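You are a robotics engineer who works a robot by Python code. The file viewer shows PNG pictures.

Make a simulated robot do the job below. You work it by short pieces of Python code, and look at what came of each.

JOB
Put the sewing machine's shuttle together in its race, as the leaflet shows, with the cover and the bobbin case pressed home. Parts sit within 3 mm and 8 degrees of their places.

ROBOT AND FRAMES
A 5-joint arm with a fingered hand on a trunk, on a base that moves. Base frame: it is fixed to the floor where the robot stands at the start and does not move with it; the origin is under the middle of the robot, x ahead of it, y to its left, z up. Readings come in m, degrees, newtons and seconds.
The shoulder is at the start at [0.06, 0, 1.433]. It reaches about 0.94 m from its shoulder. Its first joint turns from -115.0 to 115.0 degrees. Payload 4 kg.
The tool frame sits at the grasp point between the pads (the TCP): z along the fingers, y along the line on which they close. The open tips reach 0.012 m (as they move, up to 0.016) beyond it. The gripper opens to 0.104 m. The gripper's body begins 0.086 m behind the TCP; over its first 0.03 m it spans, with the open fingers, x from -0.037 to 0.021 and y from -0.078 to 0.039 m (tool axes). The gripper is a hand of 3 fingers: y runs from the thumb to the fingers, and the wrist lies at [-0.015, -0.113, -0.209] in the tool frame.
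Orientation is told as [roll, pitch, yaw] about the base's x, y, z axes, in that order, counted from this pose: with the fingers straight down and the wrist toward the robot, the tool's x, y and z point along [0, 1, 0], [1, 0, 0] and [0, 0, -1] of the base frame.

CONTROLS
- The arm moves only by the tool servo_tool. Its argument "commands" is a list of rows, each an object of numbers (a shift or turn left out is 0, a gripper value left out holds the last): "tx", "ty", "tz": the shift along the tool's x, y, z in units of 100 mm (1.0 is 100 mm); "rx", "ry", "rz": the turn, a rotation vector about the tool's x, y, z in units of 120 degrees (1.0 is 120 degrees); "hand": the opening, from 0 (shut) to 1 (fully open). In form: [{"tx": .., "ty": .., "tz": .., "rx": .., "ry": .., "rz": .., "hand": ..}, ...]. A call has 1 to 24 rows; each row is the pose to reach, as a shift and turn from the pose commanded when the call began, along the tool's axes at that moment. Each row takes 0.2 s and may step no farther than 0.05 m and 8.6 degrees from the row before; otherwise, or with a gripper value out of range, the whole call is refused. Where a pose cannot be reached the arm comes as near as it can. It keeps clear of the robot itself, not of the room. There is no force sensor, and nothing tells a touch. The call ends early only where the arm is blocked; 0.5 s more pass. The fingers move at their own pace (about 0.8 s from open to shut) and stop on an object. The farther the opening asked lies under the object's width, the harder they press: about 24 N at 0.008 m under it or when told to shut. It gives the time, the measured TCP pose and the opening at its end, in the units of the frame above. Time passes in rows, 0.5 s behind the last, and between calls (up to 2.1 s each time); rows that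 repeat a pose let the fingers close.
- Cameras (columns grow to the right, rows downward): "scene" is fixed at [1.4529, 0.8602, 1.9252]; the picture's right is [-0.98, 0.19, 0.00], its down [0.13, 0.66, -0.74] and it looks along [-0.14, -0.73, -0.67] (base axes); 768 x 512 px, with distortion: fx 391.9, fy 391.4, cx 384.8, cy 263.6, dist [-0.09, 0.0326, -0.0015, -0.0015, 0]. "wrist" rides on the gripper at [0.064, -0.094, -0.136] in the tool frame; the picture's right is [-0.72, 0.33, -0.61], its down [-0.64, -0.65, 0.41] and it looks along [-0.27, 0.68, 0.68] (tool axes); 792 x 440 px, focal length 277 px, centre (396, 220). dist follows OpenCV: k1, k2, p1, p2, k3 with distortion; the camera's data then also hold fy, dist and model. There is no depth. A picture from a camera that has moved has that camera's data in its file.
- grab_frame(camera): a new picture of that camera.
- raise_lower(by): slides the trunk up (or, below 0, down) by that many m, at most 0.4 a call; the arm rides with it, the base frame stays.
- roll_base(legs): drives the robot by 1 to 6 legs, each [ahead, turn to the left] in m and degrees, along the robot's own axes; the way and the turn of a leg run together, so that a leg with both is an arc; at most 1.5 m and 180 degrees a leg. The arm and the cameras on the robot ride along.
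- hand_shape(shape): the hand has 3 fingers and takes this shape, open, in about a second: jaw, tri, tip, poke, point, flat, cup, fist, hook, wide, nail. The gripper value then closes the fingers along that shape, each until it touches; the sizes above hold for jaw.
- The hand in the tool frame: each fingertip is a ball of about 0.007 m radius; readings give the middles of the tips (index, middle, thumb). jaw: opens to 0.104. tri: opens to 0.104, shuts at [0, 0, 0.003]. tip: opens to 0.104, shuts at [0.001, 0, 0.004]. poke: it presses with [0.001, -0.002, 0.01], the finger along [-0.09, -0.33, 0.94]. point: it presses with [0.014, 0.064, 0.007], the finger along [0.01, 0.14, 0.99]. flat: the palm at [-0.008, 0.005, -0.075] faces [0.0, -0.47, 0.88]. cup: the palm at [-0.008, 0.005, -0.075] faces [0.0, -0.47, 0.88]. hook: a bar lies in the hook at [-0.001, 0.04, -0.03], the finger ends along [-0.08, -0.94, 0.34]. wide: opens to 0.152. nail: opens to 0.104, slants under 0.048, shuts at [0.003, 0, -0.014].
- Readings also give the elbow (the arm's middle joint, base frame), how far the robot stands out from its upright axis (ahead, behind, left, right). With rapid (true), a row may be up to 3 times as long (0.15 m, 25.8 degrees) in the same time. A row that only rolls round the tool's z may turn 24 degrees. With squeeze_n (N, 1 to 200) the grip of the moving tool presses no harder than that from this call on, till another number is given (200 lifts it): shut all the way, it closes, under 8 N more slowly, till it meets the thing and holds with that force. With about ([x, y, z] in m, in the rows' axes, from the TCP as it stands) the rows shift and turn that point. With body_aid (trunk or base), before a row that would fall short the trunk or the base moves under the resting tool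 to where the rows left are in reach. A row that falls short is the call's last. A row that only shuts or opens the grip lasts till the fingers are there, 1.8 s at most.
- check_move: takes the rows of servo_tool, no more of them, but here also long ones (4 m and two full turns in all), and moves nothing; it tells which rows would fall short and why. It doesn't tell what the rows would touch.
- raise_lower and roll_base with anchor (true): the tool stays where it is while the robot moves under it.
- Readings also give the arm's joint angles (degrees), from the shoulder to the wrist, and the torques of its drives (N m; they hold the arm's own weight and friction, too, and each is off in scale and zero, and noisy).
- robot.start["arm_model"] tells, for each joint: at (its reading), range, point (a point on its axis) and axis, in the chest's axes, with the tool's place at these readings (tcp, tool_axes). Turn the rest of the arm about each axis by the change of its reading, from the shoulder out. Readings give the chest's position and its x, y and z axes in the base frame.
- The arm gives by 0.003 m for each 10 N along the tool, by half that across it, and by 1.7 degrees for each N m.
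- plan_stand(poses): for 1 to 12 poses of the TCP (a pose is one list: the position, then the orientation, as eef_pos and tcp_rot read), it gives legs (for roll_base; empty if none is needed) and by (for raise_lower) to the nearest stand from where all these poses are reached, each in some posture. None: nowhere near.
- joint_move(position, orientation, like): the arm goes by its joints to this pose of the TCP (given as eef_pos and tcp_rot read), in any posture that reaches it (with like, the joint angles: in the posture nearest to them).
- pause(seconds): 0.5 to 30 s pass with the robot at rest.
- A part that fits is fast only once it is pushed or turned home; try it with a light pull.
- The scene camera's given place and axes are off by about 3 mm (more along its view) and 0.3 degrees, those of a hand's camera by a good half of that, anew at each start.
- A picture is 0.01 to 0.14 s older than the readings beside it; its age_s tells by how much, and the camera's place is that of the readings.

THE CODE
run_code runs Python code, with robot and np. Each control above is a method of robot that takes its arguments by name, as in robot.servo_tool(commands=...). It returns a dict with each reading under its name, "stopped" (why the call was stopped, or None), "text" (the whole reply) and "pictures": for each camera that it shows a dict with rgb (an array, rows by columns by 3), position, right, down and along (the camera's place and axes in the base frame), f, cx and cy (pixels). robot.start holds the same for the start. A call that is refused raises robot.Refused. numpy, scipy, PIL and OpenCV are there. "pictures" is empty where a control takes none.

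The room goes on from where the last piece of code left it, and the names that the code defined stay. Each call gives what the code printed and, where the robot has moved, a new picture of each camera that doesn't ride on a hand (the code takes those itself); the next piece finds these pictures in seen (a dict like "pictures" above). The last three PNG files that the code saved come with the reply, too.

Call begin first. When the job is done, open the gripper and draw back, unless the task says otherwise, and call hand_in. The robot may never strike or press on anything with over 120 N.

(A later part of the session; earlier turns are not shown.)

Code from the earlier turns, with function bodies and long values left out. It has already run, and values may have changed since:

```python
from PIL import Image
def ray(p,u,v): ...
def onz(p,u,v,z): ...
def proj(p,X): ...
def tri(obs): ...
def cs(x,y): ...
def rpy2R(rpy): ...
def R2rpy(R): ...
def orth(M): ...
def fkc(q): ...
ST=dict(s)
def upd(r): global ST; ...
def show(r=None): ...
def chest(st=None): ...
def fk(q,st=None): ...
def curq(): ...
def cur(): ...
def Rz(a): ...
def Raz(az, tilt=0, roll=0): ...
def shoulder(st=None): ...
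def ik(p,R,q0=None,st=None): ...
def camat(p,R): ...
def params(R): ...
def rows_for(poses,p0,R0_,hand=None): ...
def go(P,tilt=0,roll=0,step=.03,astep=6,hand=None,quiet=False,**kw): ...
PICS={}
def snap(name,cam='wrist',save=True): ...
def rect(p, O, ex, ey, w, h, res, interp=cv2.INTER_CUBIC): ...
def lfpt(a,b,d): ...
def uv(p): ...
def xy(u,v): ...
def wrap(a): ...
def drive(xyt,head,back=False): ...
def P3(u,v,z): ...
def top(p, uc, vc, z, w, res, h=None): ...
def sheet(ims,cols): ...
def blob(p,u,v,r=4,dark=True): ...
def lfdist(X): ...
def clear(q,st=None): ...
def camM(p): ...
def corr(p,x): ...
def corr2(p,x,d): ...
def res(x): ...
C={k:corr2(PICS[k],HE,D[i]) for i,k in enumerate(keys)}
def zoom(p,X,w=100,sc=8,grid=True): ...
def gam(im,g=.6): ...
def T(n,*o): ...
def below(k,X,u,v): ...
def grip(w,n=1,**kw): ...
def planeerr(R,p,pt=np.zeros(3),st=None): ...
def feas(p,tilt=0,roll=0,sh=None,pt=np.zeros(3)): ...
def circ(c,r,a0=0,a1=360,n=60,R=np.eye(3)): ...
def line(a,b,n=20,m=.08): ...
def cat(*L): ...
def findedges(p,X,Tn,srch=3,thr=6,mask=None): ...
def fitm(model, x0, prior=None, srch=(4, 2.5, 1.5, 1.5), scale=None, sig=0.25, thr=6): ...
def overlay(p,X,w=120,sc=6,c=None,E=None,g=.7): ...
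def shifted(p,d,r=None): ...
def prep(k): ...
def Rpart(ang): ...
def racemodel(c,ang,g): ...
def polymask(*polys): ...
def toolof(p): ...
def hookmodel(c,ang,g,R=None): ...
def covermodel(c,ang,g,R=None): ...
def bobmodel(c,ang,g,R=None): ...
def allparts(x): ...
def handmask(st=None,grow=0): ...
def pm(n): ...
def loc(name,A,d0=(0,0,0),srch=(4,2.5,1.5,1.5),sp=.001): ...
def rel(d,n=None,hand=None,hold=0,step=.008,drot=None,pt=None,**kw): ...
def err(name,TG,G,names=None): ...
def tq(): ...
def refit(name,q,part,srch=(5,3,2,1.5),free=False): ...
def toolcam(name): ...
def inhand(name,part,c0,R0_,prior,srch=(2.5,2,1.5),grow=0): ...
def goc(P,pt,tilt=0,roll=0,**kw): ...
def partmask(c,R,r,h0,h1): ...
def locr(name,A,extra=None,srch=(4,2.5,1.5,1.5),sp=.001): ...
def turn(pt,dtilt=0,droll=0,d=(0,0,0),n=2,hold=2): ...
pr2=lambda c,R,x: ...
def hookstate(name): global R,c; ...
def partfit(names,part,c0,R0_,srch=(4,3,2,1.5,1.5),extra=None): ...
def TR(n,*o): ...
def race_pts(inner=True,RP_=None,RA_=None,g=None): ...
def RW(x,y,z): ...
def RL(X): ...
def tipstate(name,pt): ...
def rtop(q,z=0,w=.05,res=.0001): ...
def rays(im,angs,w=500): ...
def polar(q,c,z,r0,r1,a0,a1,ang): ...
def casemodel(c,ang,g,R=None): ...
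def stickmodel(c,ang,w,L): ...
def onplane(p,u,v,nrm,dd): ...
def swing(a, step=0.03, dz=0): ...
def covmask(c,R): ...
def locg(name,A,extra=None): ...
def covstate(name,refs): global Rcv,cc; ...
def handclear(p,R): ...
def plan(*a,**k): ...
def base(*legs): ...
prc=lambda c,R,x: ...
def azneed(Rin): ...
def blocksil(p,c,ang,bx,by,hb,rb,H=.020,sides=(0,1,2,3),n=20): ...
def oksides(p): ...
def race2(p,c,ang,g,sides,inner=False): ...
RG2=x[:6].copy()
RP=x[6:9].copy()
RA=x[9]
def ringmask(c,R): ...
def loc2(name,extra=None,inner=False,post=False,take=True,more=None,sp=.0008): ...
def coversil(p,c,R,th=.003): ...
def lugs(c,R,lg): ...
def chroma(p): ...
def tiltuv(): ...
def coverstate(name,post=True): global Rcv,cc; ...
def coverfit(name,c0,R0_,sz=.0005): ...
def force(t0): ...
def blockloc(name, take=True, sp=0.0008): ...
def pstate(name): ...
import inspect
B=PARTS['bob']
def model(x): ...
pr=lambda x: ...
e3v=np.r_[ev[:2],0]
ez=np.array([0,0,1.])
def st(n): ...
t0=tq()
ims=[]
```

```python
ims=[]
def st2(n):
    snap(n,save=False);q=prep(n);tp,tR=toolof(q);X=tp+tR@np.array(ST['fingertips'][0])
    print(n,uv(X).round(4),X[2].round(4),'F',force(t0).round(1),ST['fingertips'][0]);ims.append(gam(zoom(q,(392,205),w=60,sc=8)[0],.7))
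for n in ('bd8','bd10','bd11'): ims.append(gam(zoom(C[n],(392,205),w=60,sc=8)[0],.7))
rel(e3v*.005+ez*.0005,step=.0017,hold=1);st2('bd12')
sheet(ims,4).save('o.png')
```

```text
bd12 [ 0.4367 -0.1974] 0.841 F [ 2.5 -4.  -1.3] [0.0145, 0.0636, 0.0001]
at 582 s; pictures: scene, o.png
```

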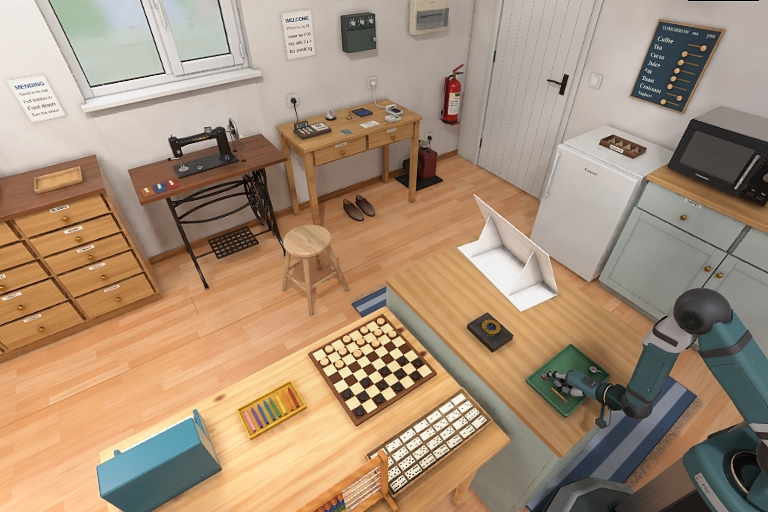

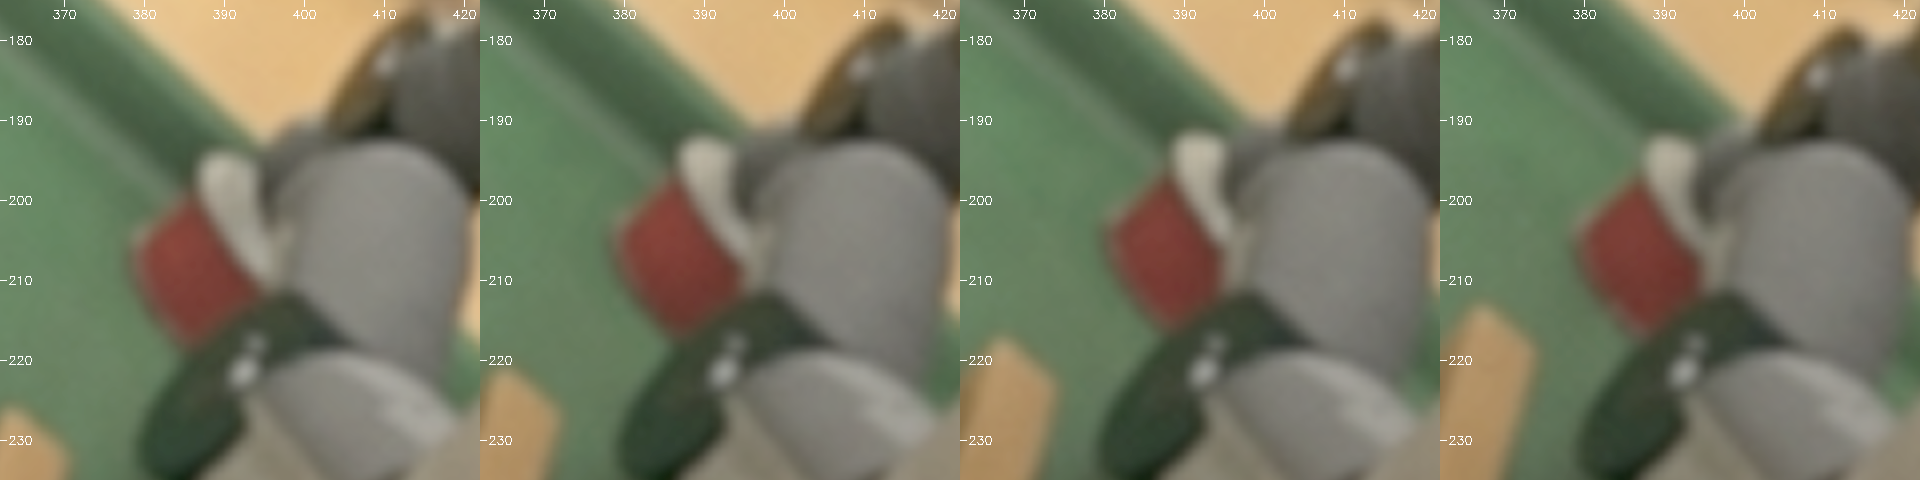

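```python
print(uv(pm('sticks')[0][0]),[uv(p).round(3) for p in pm('sticks')[0][::6]],pm('sticks')[0][0])
ims=[]
rel(e3v*.005,step=.0017,hold=1);st2('bd13')
rel(e3v*.005,step=.0017,hold=1);st2('bd14')
rel(ez*.012,step=.003);rel(ez*.05-e3v*.03,step=.015)
go(P3(.41,-.22,.90),0,0)
upd(robot.hand_shape(shape='tri'));grip(.034,6,squeeze_n=200);print(ST['fingertips'],ST['opening'])
go(P3(.42,-.20,.875),0,0)
snap('bv3');q=prep('bv3')
Image.fromarray(np.hstack(ims)).save('o.png')
```

```text
[ 0.404  -0.1028] [array([ 0.404, -0.103]), array([ 0.404, -0.126]), array([ 0.404, -0.149]), array([ 0.41 , -0.149]), array([ 0.41 , -0.126]), array([ 0.41 , -0.103]), array([ 0.45 , -0.111]), array([ 0.45 , -0.134]), array([ 0.452, -0.158]), array([ 0.456, -0.142]), array([ 0.456, -0.118]), array([ 0.453, -0.098])] [0.7525 0.3715 0.8332]
bd13 [ 0.4374 -0.192 ] 0.84 F [ 2.7 -3.9 -1.4] [0.0142, 0.0621, 0.0002]
bd14 [ 0.4389 -0.1878] 0.8417 F [ 1.7 -4.6 -1.8] [0.0144, 0.0638, -0.0002]
t 587.6 pos [0.8078, 0.2643, 0.9019] rpy [0.1, -0.1, -68.3] open 0.0 q [73.1, 33.1, 119.5, -9.8, 0.2] base [0.541, 0.7444, 4.9] chestz 1.1435 stop None
[[0.0077, 0.0236, 0.0035], [-0.0083, 0.0239, 0.0041], [0.0005, -0.0252, 0.0033]] 0.0353
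t 591.7 pos [0.8063, 0.2922, 0.8764] rpy [0.1, -0.3, -67.2] open 0.0354 q [72.2, 34.8, 124.2, -16.2, 0.1] base [0.541, 0.7444, 4.9] chestz 1.1435 stop None
at 592 s; pictures: scene, bv3.png, o.png
```

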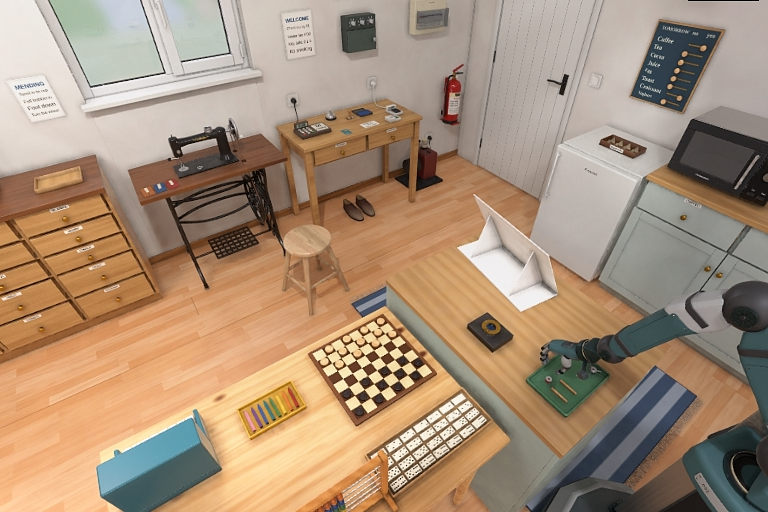

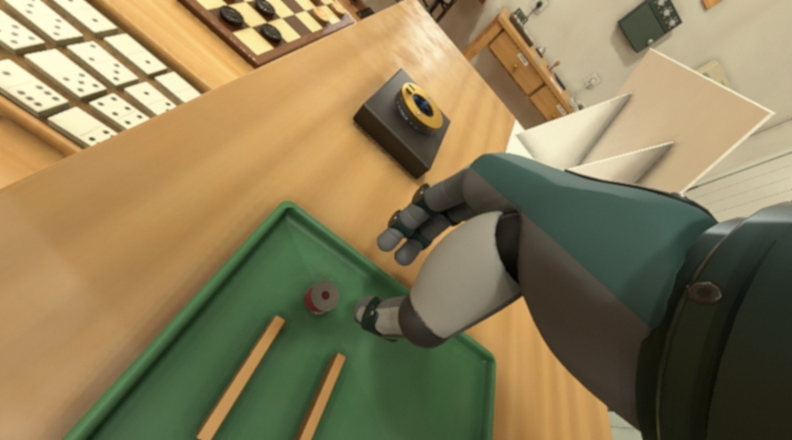

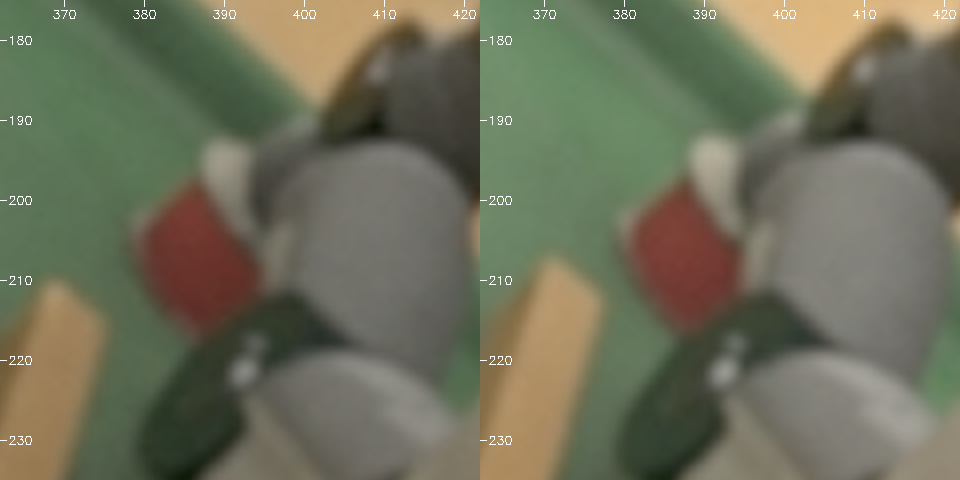

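```python
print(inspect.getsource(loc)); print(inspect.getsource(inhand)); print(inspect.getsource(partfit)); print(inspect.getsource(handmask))
q=loc('bv3',pm('sticks'))
B['c']=onz(q,(324.5,295.5),.8364) if True else None
print(B['c']);E=refit('bv3',q,'bob');print(uv(B['c']))
GB=np.array([-.0003,.0012,.0022])   # tool point that should meet the bobbin's top centre
grip(.026,3)
goc(B['c']+ez*.022,GB,0,0)
e,q=err('bg0',B['c']+ez*.022,GB,['sticks','bob']);print(ST['fingertips'],ST['opening'])
sheet([overlay(C['bv3'],cat(pm('bob'),pm('sticks'))[0],w=160,sc=5,c=(320,320)),overlay(q,cat(pm('bob'),pm('sticks'))[0],w=160,sc=5,c=(350,300))],2).save('o.png')
```

```text
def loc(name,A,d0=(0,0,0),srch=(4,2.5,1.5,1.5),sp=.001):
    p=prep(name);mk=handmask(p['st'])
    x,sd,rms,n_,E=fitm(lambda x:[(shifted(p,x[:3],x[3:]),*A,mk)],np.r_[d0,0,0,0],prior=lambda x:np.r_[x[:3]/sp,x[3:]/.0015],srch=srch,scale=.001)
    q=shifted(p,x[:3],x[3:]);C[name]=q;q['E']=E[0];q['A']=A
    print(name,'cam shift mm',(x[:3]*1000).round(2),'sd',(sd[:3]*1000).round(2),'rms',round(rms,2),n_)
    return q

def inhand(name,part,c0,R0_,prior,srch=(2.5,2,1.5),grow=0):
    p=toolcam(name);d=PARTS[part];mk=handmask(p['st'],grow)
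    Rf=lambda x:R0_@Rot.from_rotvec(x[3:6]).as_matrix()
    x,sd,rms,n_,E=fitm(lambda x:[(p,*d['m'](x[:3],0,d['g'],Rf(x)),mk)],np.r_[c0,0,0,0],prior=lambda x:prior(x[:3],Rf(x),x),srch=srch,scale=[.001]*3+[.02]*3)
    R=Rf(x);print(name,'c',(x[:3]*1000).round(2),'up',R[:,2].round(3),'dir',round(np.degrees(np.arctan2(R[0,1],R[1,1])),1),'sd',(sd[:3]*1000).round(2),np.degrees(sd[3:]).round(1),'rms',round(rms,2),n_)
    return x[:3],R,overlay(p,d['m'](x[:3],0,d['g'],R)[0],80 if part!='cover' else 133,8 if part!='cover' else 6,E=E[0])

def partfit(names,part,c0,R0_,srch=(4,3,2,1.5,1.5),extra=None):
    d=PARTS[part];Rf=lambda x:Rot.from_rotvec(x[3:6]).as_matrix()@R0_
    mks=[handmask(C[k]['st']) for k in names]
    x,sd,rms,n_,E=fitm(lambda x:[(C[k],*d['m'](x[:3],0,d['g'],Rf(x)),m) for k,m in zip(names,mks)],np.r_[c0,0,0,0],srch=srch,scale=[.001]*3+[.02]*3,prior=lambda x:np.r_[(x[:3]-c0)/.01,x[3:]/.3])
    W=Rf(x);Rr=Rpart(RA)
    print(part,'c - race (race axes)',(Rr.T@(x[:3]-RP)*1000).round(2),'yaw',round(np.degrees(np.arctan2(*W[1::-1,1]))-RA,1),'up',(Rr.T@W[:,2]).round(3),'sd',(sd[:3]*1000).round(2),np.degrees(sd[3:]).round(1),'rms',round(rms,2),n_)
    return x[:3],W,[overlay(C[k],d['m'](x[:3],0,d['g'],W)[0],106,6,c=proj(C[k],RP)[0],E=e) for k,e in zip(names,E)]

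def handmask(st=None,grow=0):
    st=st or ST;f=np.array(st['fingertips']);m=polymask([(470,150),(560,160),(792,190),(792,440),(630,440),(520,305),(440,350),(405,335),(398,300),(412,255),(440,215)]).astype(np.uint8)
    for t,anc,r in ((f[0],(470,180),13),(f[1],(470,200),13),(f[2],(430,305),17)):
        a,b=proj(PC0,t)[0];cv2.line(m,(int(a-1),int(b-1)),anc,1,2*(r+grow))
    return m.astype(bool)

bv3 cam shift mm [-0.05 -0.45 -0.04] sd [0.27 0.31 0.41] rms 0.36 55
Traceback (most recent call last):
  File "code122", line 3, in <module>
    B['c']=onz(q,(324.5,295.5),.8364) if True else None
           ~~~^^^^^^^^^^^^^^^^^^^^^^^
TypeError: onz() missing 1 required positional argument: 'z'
at 592 s; pictures: none, as the robot has not moved
```

```python
B['c']=np.array(onz(q,324.5,295.5,.8364)).reshape(3)
print(B['c']);E=refit('bv3',q,'bob');print(uv(B['c']))
GB=np.array([-.0003,.0012,.0022])   # tool point that should meet the bobbin's top centre
grip(.026,3)
goc(B['c']+ez*.022,GB,0,0)
e,q=err('bg0',B['c']+ez*.022,GB,['sticks','bob']);print(ST['fingertips'],ST['opening'])
sheet([overlay(C['bv3'],cat(pm('bob'),pm('sticks'))[0],w=160,sc=5,c=(320,320)),overlay(q,cat(pm('bob'),pm('sticks'))[0],w=160,sc=5,c=(350,300))],2).save('o.png')
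```

```text
[0.8153 0.3126 0.8364]
bob moved [ 0.08 -0.56] 0.0 rms 0.18 50 [ 0.0001  0.0001 30.    ]
[ 0.4368 -0.1829]
t 593.9 pos [0.8143, 0.3124, 0.858] rpy [-0.1, 0.1, -65.4] open 0.0259 q [70.4, 36.3, 126.5, -19.8, -0.1] base [0.541, 0.7444, 4.9] chestz 1.1435 stop None
bg0 cam shift mm [ 0.2  -0.79  0.16] sd [0.25 0.25 0.28] rms 0.24 94
  err mm [-1.64 -0.63 -2.11] tool axes [-1.75 -0.11  2.11] reading-vision [ 0.8 -0.2 -0.5] rpy [ -0.12   0.02 -65.41]
[[0.009, 0.0195, 0.0041], [-0.0095, 0.0187, 0.0031], [0.0001, -0.0208, 0.0035]] 0.0259
at 594 s; pictures: scene, o.png
```

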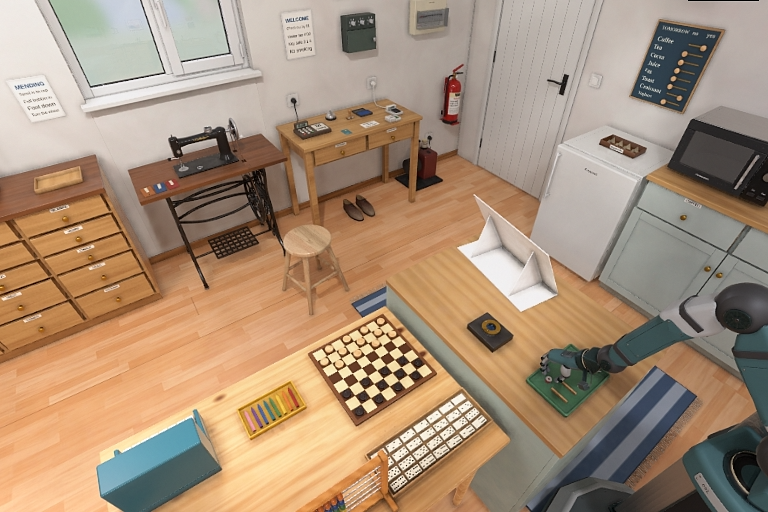

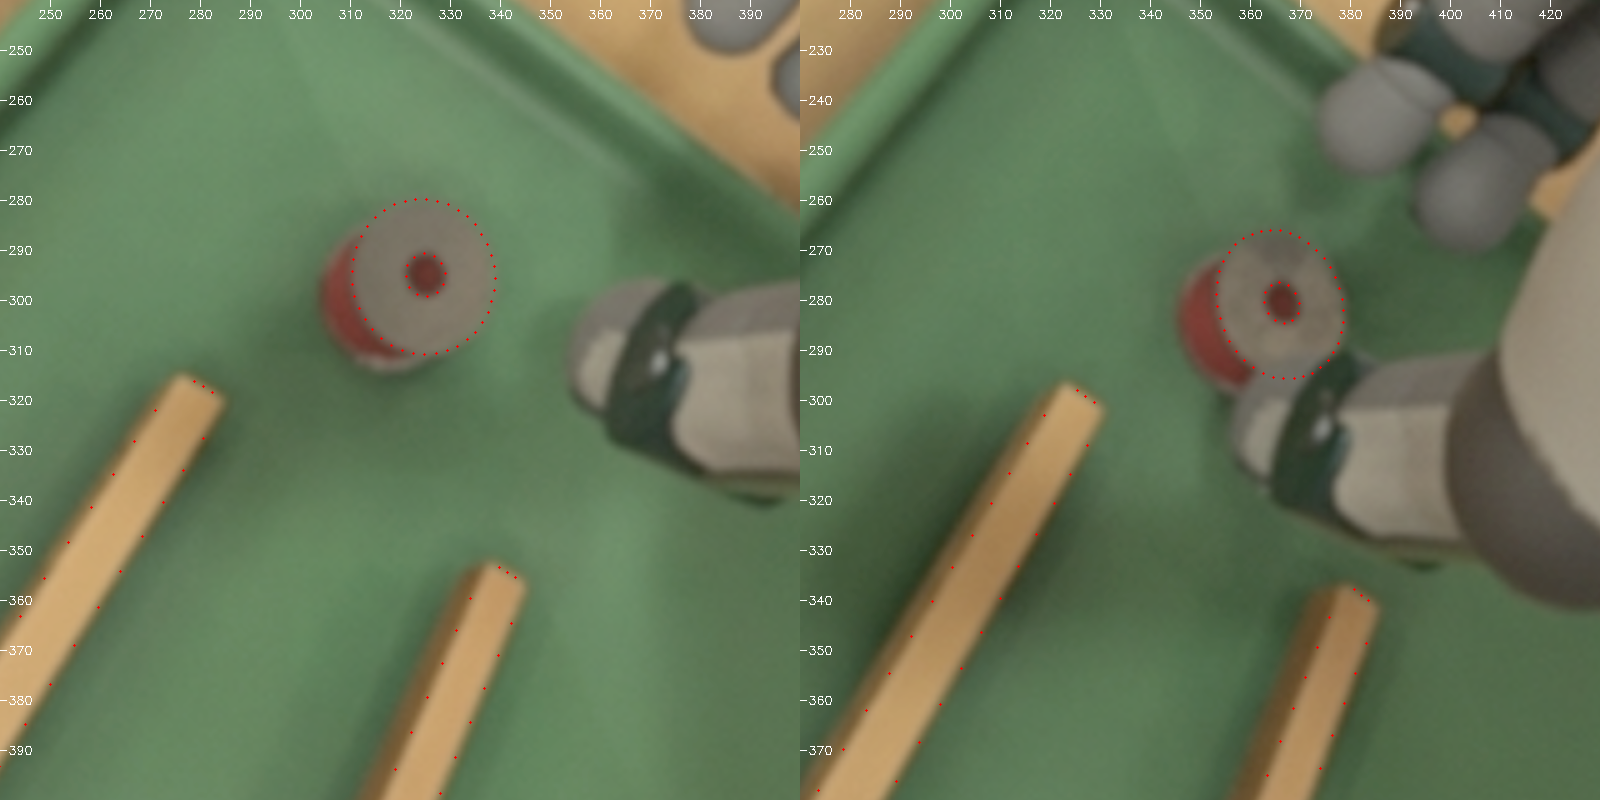

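```python
rel(-e-ez*.012,step=.005,hold=1)
e,q=err('bg1',B['c']+ez*.010,GB,['sticks','bob'])
rel(-e-ez*.007,step=.003,hold=1);t0=tq()
e,q=err('bg2',B['c']+ez*.003,GB,['sticks','bob'])
rel(-e-ez*.003,step=.002,hold=1)
e,q=err('bg3',B['c'],GB,['sticks','bob']);print(force(t0).round(1),ST['fingertips'])
sheet([overlay(C[n],cat(pm('bob'),pm('sticks'))[0],w=100,sc=6,c=(370,280)) for n in ('bg1','bg2','bg3')],3).save('o.png')
```

```text
bg1 cam shift mm [-0.85 -0.44  0.21] sd [0.24 0.24 0.26] rms 0.27 100
  err mm [1.27 0.46 0.22] tool axes [ 1.35  0.11 -0.22] reading-vision [-0.3 -0.5 -1.2] rpy [  0.07   0.02 -65.23]
bg2 cam shift mm [-1.06 -1.37  1.03] sd [0.23 0.22 0.24] rms 0.25 103
  err mm [-0.23 -0.48 -0.06] tool axes [-0.41  0.34  0.06] reading-vision [-0.2 -0.3  0.1] rpy [  0.01   0.07 -65.38]
bg3 cam shift mm [-0.57  0.23  0.91] sd [0.23 0.22 0.24] rms 0.33 97
  err mm [ 0.42 -0.51  0.08] tool axes [ 0.17  0.64 -0.08] reading-vision [-0.   0.6 -1. ] rpy [  0.02   0.02 -65.28]
[-0.5  0.4  0.7] [[0.009, 0.0195, 0.0041], [-0.0095, 0.0187, 0.0031], [0.0001, -0.0208, 0.0035]]
at 597 s; pictures: scene, o.png
```

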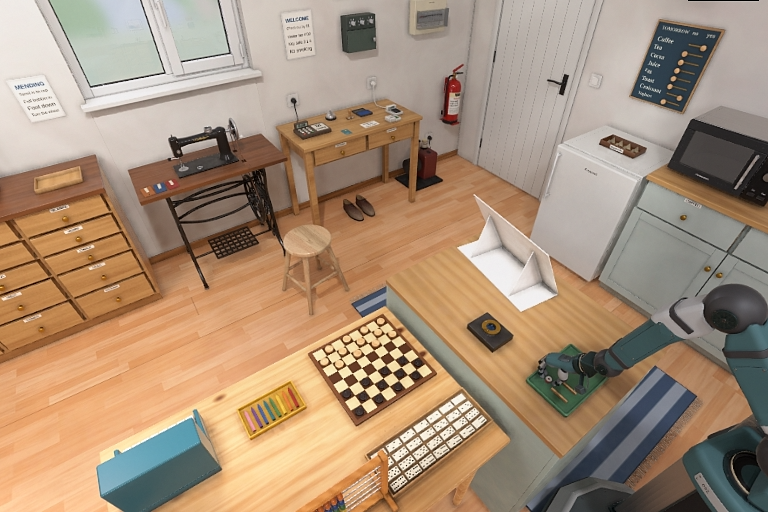

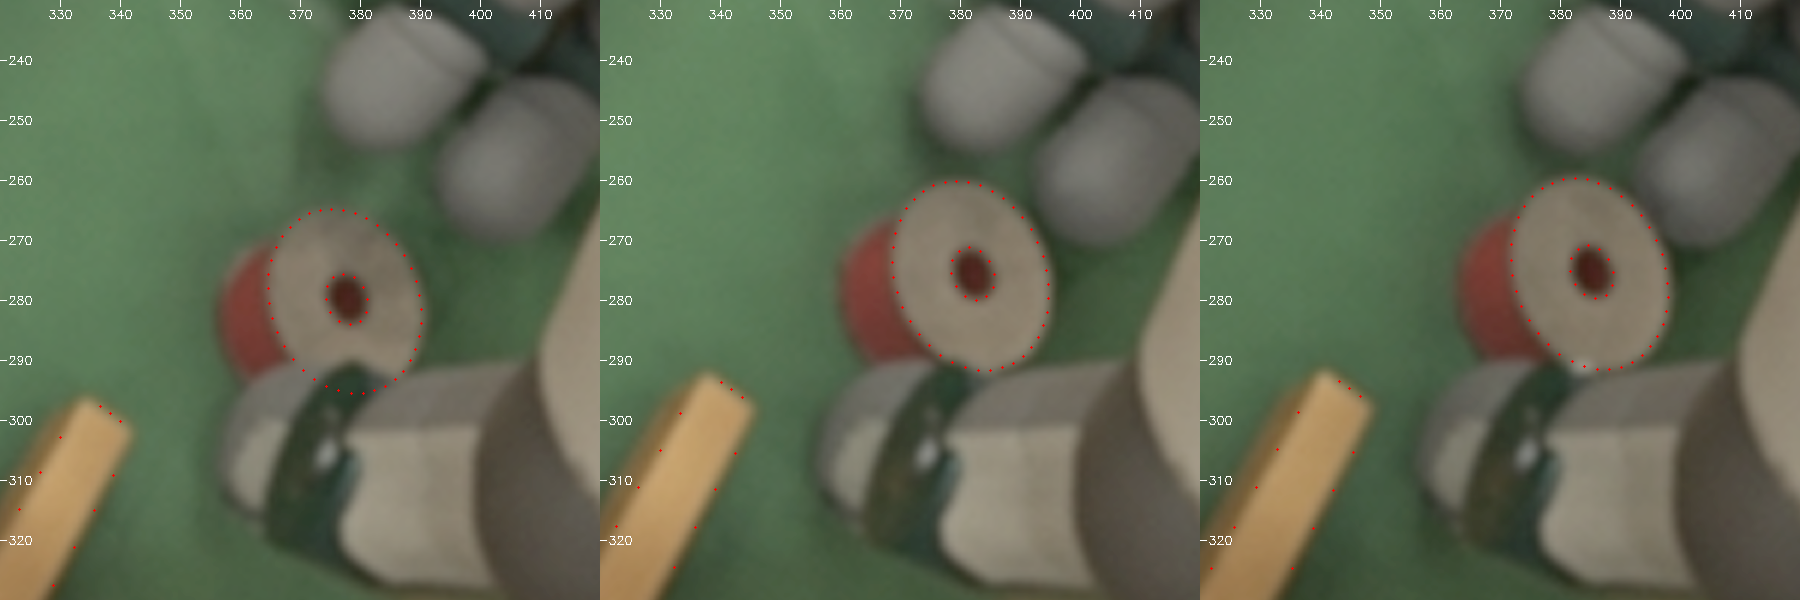

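```python
rel(-e*[1,1,0]-ez*.001,step=.002,hold=1)
e,q=err('bg4',B['c'],GB,['sticks','bob']);print(force(t0).round(1),ST['fingertips'])
grip(.020,2,squeeze_n=6);print(ST['opening'],ST['fingertips'])
grip(.011,4,squeeze_n=6);print(ST['opening'],ST['fingertips'],force(t0).round(1))
snap('bg5',save=False)
rel(ez*.012,step=.004,hold=1);print(ST['opening'],ST['fingertips'])
snap('bg6',save=False)
sheet([gam(zoom(PICS[n],(385,275),w=90,sc=7)[0],.7) for n in ('bg4','bg5','bg6')],3).save('o.png')
```

```text
bg4 cam shift mm [ 0.6  -0.55  1.03] sd [0.23 0.22 0.25] rms 0.27 97
  err mm [-0.04  0.09 -0.19] tool axes [ 0.   -0.1   0.19] reading-vision [ 0.3  0.6 -1.2] rpy [  0.04  -0.06 -65.37]
[-0.3  0.1  0.5] [[0.009, 0.0195, 0.0041], [-0.0095, 0.0187, 0.0031], [0.0001, -0.0208, 0.0035]]
0.0201 [[0.0095, 0.0167, 0.0036], [-0.0086, 0.0172, 0.0045], [0.0004, -0.019, 0.0027]]
0.0163 [[0.0082, 0.0138, 0.004], [-0.0091, 0.0136, 0.0042], [0.0005, -0.014, 0.0029]] [-0.4 -0.4 -0.2]
0.0161 [[0.0086, 0.014, 0.0029], [-0.0091, 0.0136, 0.0042], [0.0005, -0.014, 0.0029]]
at 601 s; pictures: scene, o.png
```

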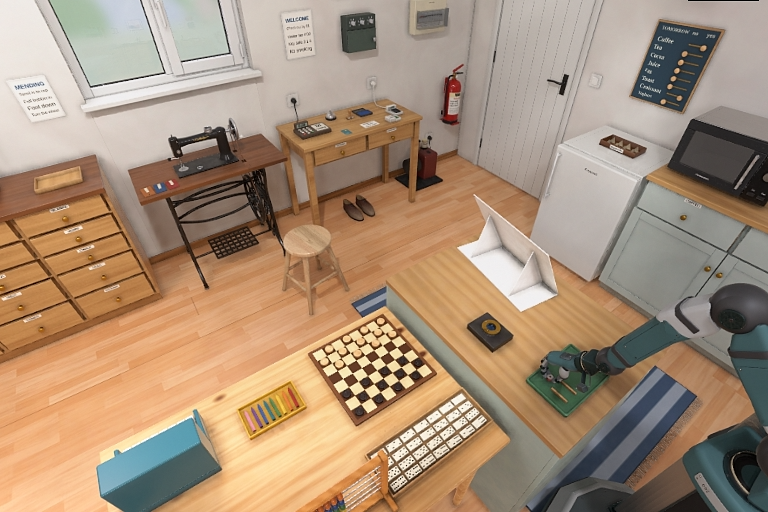

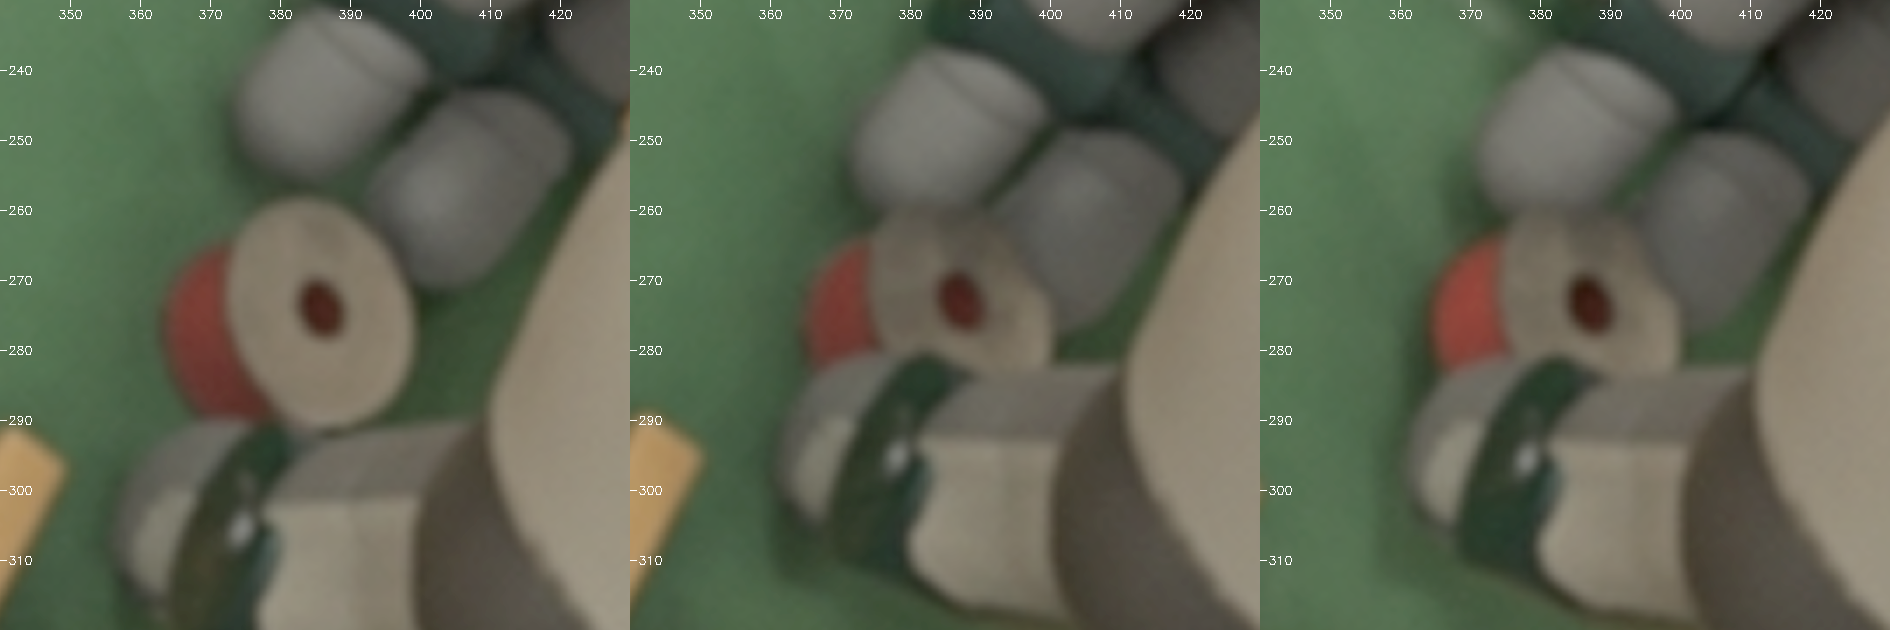

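```python
q=loc('bg5',pm('sticks'));tp,tR=toolof(q)
zt=(tR.T@(B['c']-tp));print('top in tool (if unmoved)',(zt*1000).round(2))
def bobmodel2(c,ang,g,R=None):
    R=np.eye(3) if R is None else R
    return cat(circ(c,g[0],n=60,R=R),circ(c,g[1],n=20,R=R))
B['m']=bobmodel2
Rup=np.diag([1,-1,-1.])
ims=[]
rel(ez*.03,step=.008)
go(P3(.44,-.30,.905),0,0,step=.02)
snap('bg7',save=False)
for n in ('bg5','bg6','bg7'):
    cb,Rb,im=inhand(n,'bob',np.array([-.0005,.002,zt[2]]),Rup,lambda c,R,x:np.r_[(c[2]-zt[2])/.0002,x[3:5]/.02,x[5]/.01],grow=-2);ims.append(im)
sheet(ims,3).save('o.png');print(ST['opening'])
```

```text
bg5 cam shift mm [0.09 0.   0.54] sd [0.23 0.23 0.29] rms 0.33 62
top in tool (if unmoved) [0.01 2.05 1.44]
t 603.6 pos [0.8649, 0.2059, 0.9053] rpy [0.0, 0.2, -65.3] open 0.0161 q [70.1, 40.8, 102.7, -0.4, 0.1] base [0.541, 0.7444, 4.9] chestz 1.1435 stop None
bg5 c [-0.81  2.35  1.43] up [ 0.006  0.003 -1.   ] dir 180.0 sd [0.14 0.19 0.2 ] [1.1 0.9 0.6] rms 0.13 29
bg6 c [-0.83  2.01  1.44] up [ 0.001  0.005 -1.   ] dir 180.0 sd [0.13 0.19 0.2 ] [1.1 0.8 0.6] rms 0.22 32
bg7 c [-0.6   1.88  1.45] up [-0.006  0.008 -1.   ] dir -180.0 sd [0.14 0.2  0.2 ] [1.1 0.9 0.6] rms 0.48 32
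0.0161
at 604 s; pictures: scene, o.png
```

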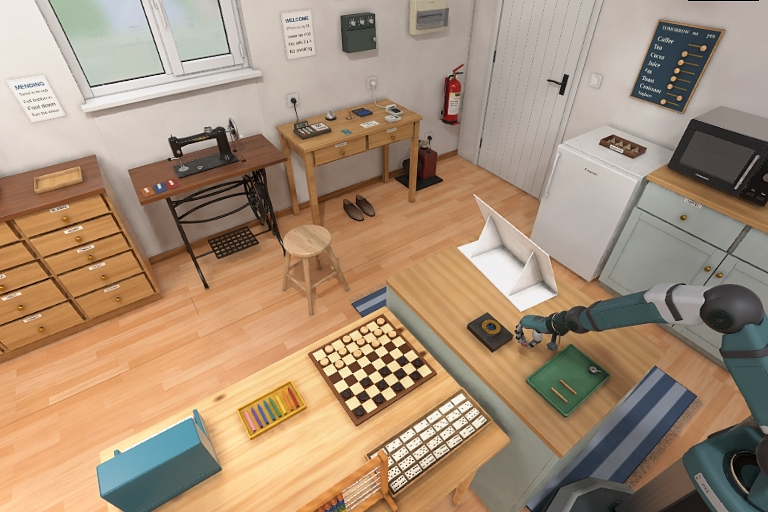

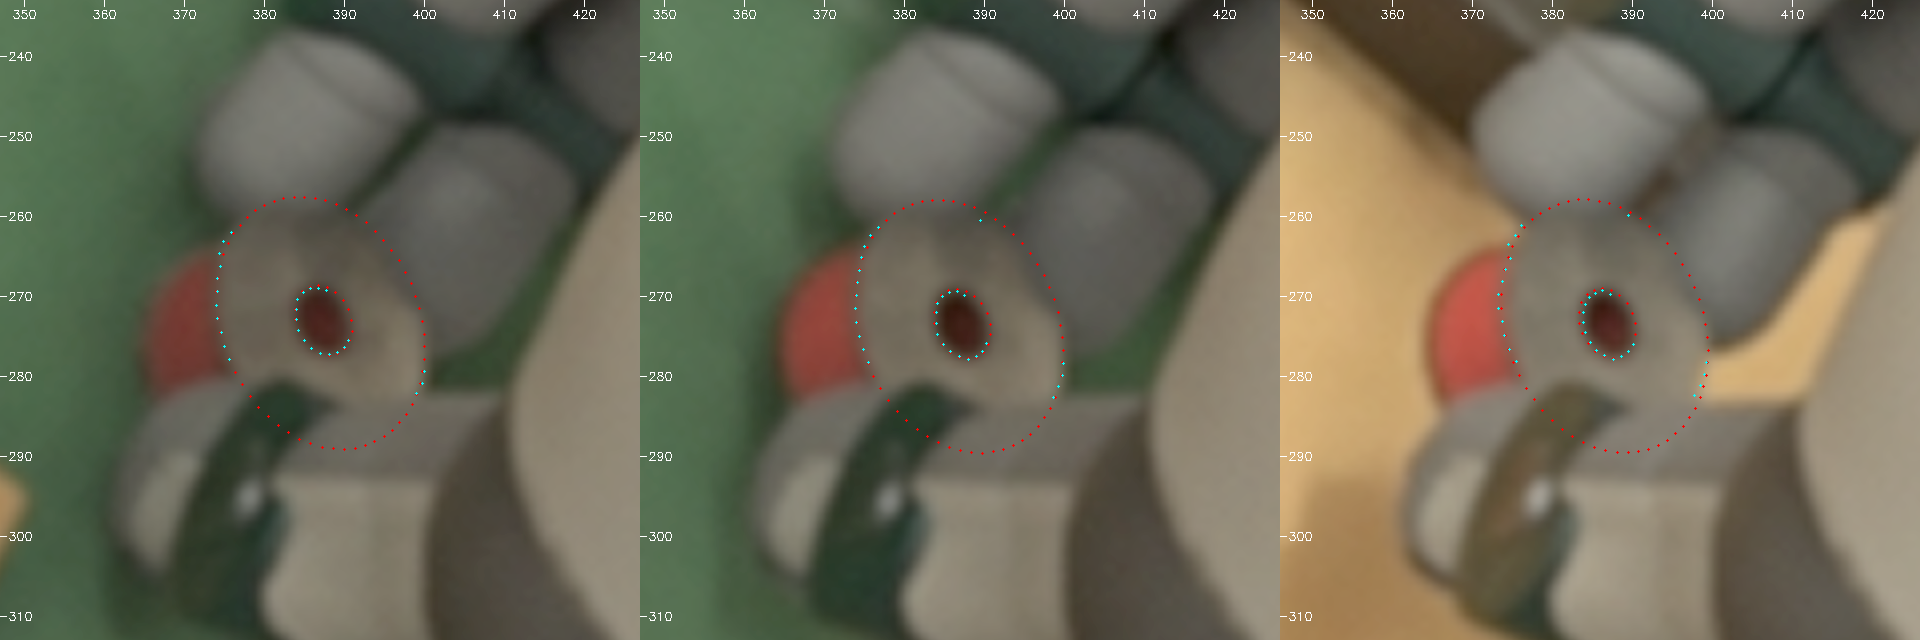

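```python
go(P3(.42,-.40,.90),0,0,step=.02);snap('br0',save=False)
go(P3(.425,-.445,.90),0,0,step=.02);snap('br1',save=False)
for n in ('br0','br1'): blockloc(n,take=False)
sheet([overlay(C[n],C[n]['A'][0],w=200,sc=4,c=proj(C[n],RW(0,0,0))[0],E=C[n]['E']) for n in ('br0','br1')],2).save('o.png')
```

```text
t 605.3 pos [0.8902, 0.1076, 0.8999] rpy [-0.1, -0.3, -66.5] open 0.0161 q [71.6, 54.0, 77.0, 11.9, -0.2] base [0.541, 0.7444, 4.9] chestz 1.1435 stop None
t 606.3 pos [0.9139, 0.0682, 0.901] rpy [0.1, 0.1, -66.4] open 0.0161 q [71.3, 61.9, 60.8, 20.5, 0.1] base [0.541, 0.7444, 4.9] chestz 1.1435 stop None
br0 shift [ 0.81 -0.77  0.47] cover [-0.13  0.05  3.74] tilt [ 0.11 -0.95] sd [0.19 0.11 0.3 ] rms 0.11 156
br1 shift [-0.06  0.65  0.48] cover [-0.82 -0.09  4.21] tilt [-0.52 -1.16] sd [0.13 0.1  0.36] rms 0.3 190
at 606 s; pictures: scene, o.png
```

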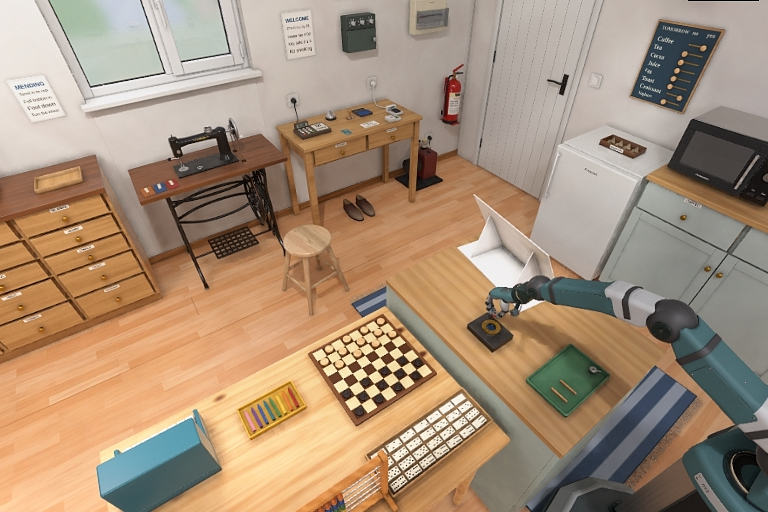

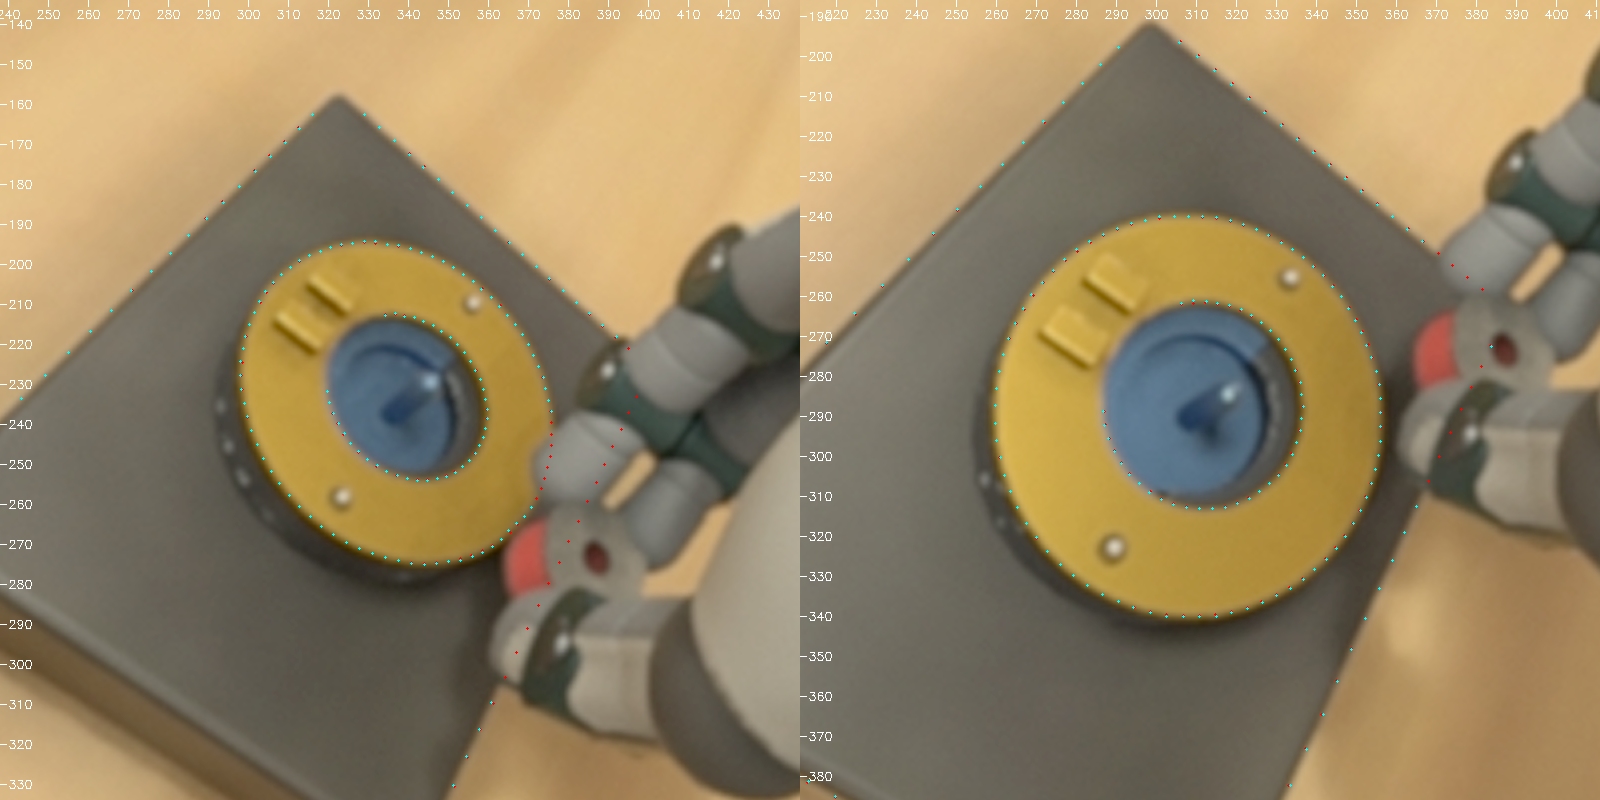

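```python
names=['side0','cq0','br0','br1']
for n in names: prep(n)
raw={n:C[n] for n in names};Rr=Rpart(RA)
bm=partmask(cb,Rup,.0105,-.012,0)
def covA(q,c,Ro,Ri,low=None):
    A=[circ(c,Ro,n=80,R=Rr),circ(c,Ri,130,410,40,Rr)]
    return cat(*A)
def postsil(q,c,r,z0,z1,n=10):
    d=q['position']-c;d[2]=0;d/=np.linalg.norm(d);t=np.cross(ez,d)
    return cat(*[line(c+s*r*t+ez*z0,c+s*r*t+ez*z1,n) for s in (-1,1)])
def model(x):
    out=[]
    for i,n in enumerate(names):
        q=shifted(raw[n],x[9+6*i:12+6*i],x[12+6*i:15+6*i]);c=RW(*(x[:3]*1000))
        A=[blocksil(q,RP,RA,RG2[3],RG2[4],RG2[2],RG2[5],sides=oksides(q)),covA(q,c,x[3],x[4])]
        if n=='side0':
            A.append(circ(c-ez*x[5],x[3],120,240,30,Rr))
            A.append(postsil(q,RW(x[6]*1000,x[7]*1000,0),x[8],-.002,.008))
        out.append((q,*cat(*A),handmask(q['st'])|(bm if n[:2]=='br' else False)))
    return out
x0=np.r_[0,0,.0035,.0322,.0167,.003,-.0003,0,.0025,np.zeros(24)]
pr=lambda x:np.r_[np.concatenate([np.r_[x[9+6*i:12+6*i]/.001,x[12+6*i:15+6*i]/.0015] for i in range(4)]),(x[6]+.0003)/.0003]
x,sd,rms,n_,E=fitm(model,x0,prior=pr,srch=(4,3,2,1.5,1.5),scale=.001)
print((x[:9]*1000).round(2),(sd[:9]*1000).round(2),rms,n_)
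M=model(x)
for n,m in zip(names,M): C[n]=m[0]
obs={'cq0':(281,294.7),'br0':(345.5,229.5),'br1':(318,284.3)}
for n,o in obs.items():
    b=blob(C[n],*o,3,False);print(n,np.round(b,2),RL(onz(C[n],*b,RP[2]+.0113)).round(2),RL(onz(C[n],*b,RP[2]+.0123)).round(2))
print('side tip',RL(onz(C['side0'],270.3,286.3,RP[2]+.0113)).round(2),RL(onz(C['side0'],270.3,286.3,RP[2]+.0123)).round(2))
sheet([overlay(M[0][0],M[0][1],w=200,sc=7,c=proj(M[0][0],RW(0,0,0))[0],E=E[0])],1).save('o.png')
CV=x[:9].copy()
```

```text
[-0.26 -0.2   3.26 32.62 17.05  3.47 -0.3  -1.25  2.45] [0.1  0.05 0.13 0.05 0.04 0.04 0.3  0.09 0.07] 0.17530895794809778 723
cq0 [281.06 294.57] [-0.87 -0.51 11.3 ] [-1.32 -0.36 12.3 ]
br0 [345.55 229.27] [-0.88 -0.3  11.3 ] [-1.64 -0.1  12.3 ]
br1 [318.13 284.2 ] [-0.83 -0.5  11.3 ] [-1.3  -0.27 12.3 ]
side tip [ 0.08 -0.62 11.3 ] [-2.59 -0.29 12.3 ]
at 606 s; pictures: o.png
```

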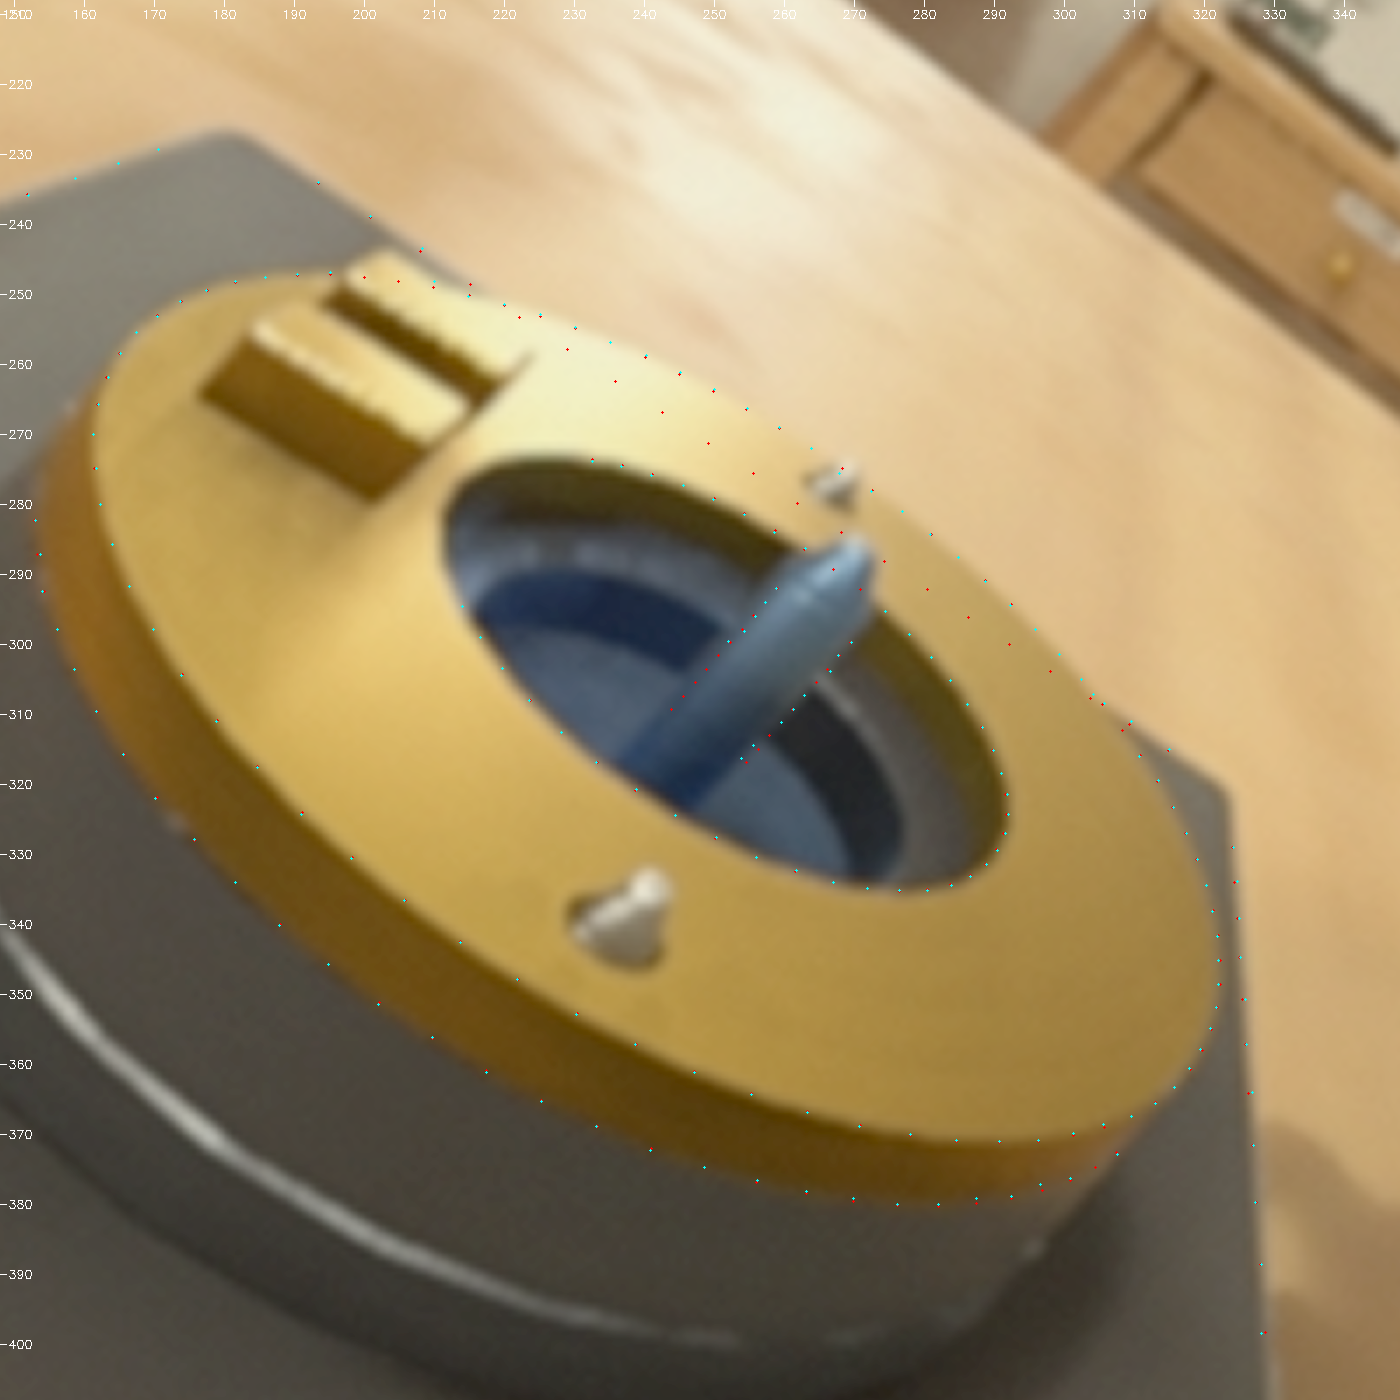

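```python
POST=RW(-.45,-.8,11.3);CC=RW(*(CV[:3]*1000))
def loc3(name,extra=None,take=True,sp=.0009,inner=True):
    if take: snap(name,save=False)
    p=prep(name);mk=handmask(p['st'])
    if extra is not None: mk=mk|extra
    sides=oksides(p)
    def model(x):
        q=shifted(p,x[:3],x[3:]);A=[blocksil(q,RP,RA,RG2[3],RG2[4],RG2[2],RG2[5],sides=sides),circ(CC,CV[3],n=90,R=Rr)]
        if inner: A.append(circ(CC,CV[4],130,410,40,Rr))
        X,T=cat(*A)
        # drop block points hidden behind the ring
        Y=np.array([onz(q,*u,CC[2]) for u in proj(q,X)]).reshape(-1,3);hid=(np.linalg.norm(Y-CC,axis=1)<CV[3]+.002)&(X[:,2]<RP[2]-.005)
        if 'hid' not in p: p['hid']=hid
        return [(q,X[~p['hid']],T[~p['hid']],mk)]
    x,sd,rms,n_,E=fitm(model,np.zeros(6),prior=lambda x:np.r_[x[:3]/sp,x[3:]/.0012],srch=(4,2.5,1.5,1.5),scale=.001)
    q,X_,_,_=model(x)[0];C[name]=q;q['E']=E[0];q['A']=(X_,);tp,tR=toolof(q)
    print(name,'shift',(x[:3]*1000).round(2),'sd',(sd[:3]*1000).round(2),'rms',round(rms,2),n_,'F',(Rr.T@force(t0)).round(1))
    return q,tp,tR
GBb=np.array([-.0006,.0019,.0127])
goc(POST+ez*.016,GBb,0,0,step=.015)
ims=[]
def bstate(n):
    global cb,Rb
    q,tp,tR=loc3(n,bm)
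    cb,Rb,im=inhand(n,'bob',cb,Rup,lambda c,R,x:np.r_[(c[2]-zt[2])/.0002,x[3:5]/.02,x[5]/.01],grow=-2)
    X=tp+tR@GBb;print('   bottom at',RL(X).round(2),'rpy',R2rpy(tR).round(1),ST['opening']);ims.append(overlay(q,q['A'][0],w=130,sc=5,c=(375,280),E=q['E']));return X
X=bstate('br2')
rel(POST+ez*.005-X,step=.004,hold=1);X=bstate('br3');t0=tq()
sheet(ims,2).save('o.png')
```

```text
t 607.2 pos [0.9277, 0.095, 0.8949] rpy [0.0, -0.1, -64.4] open 0.0161 q [69.4, 59.0, 67.6, 16.3, 0.0] base [0.541, 0.7444, 4.9] chestz 1.1435 stop None
br2 shift [0.34 1.93 0.68] sd [0.24 0.21 0.26] rms 0.17 121 F [  8.9  -0.1 -16.6]
br2 c [-0.7   2.04  1.44] up [ 0.004  0.005 -1.   ] dir 180.0 sd [0.13 0.19 0.2 ] [1.1 0.9 0.6] rms 0.27 32
   bottom at [-2.15 -2.27 26.51] rpy [  0.   -0.2 -64.5] 0.0161
br3 shift [0.42 1.57 1.46] sd [0.23 0.2  0.25] rms 0.16 115 F [  8.3  -0.6 -15.7]
br3 c [-0.74  2.05  1.43] up [ 0.007  0.004 -1.   ] dir 180.0 sd [0.14 0.19 0.2 ] [1.1 0.9 0.6] rms 0.24 32
   bottom at [-0.02 -0.12 17.28] rpy [  0.2  -0.1 -64.4] 0.0161
at 608 s; pictures: scene, o.png
```

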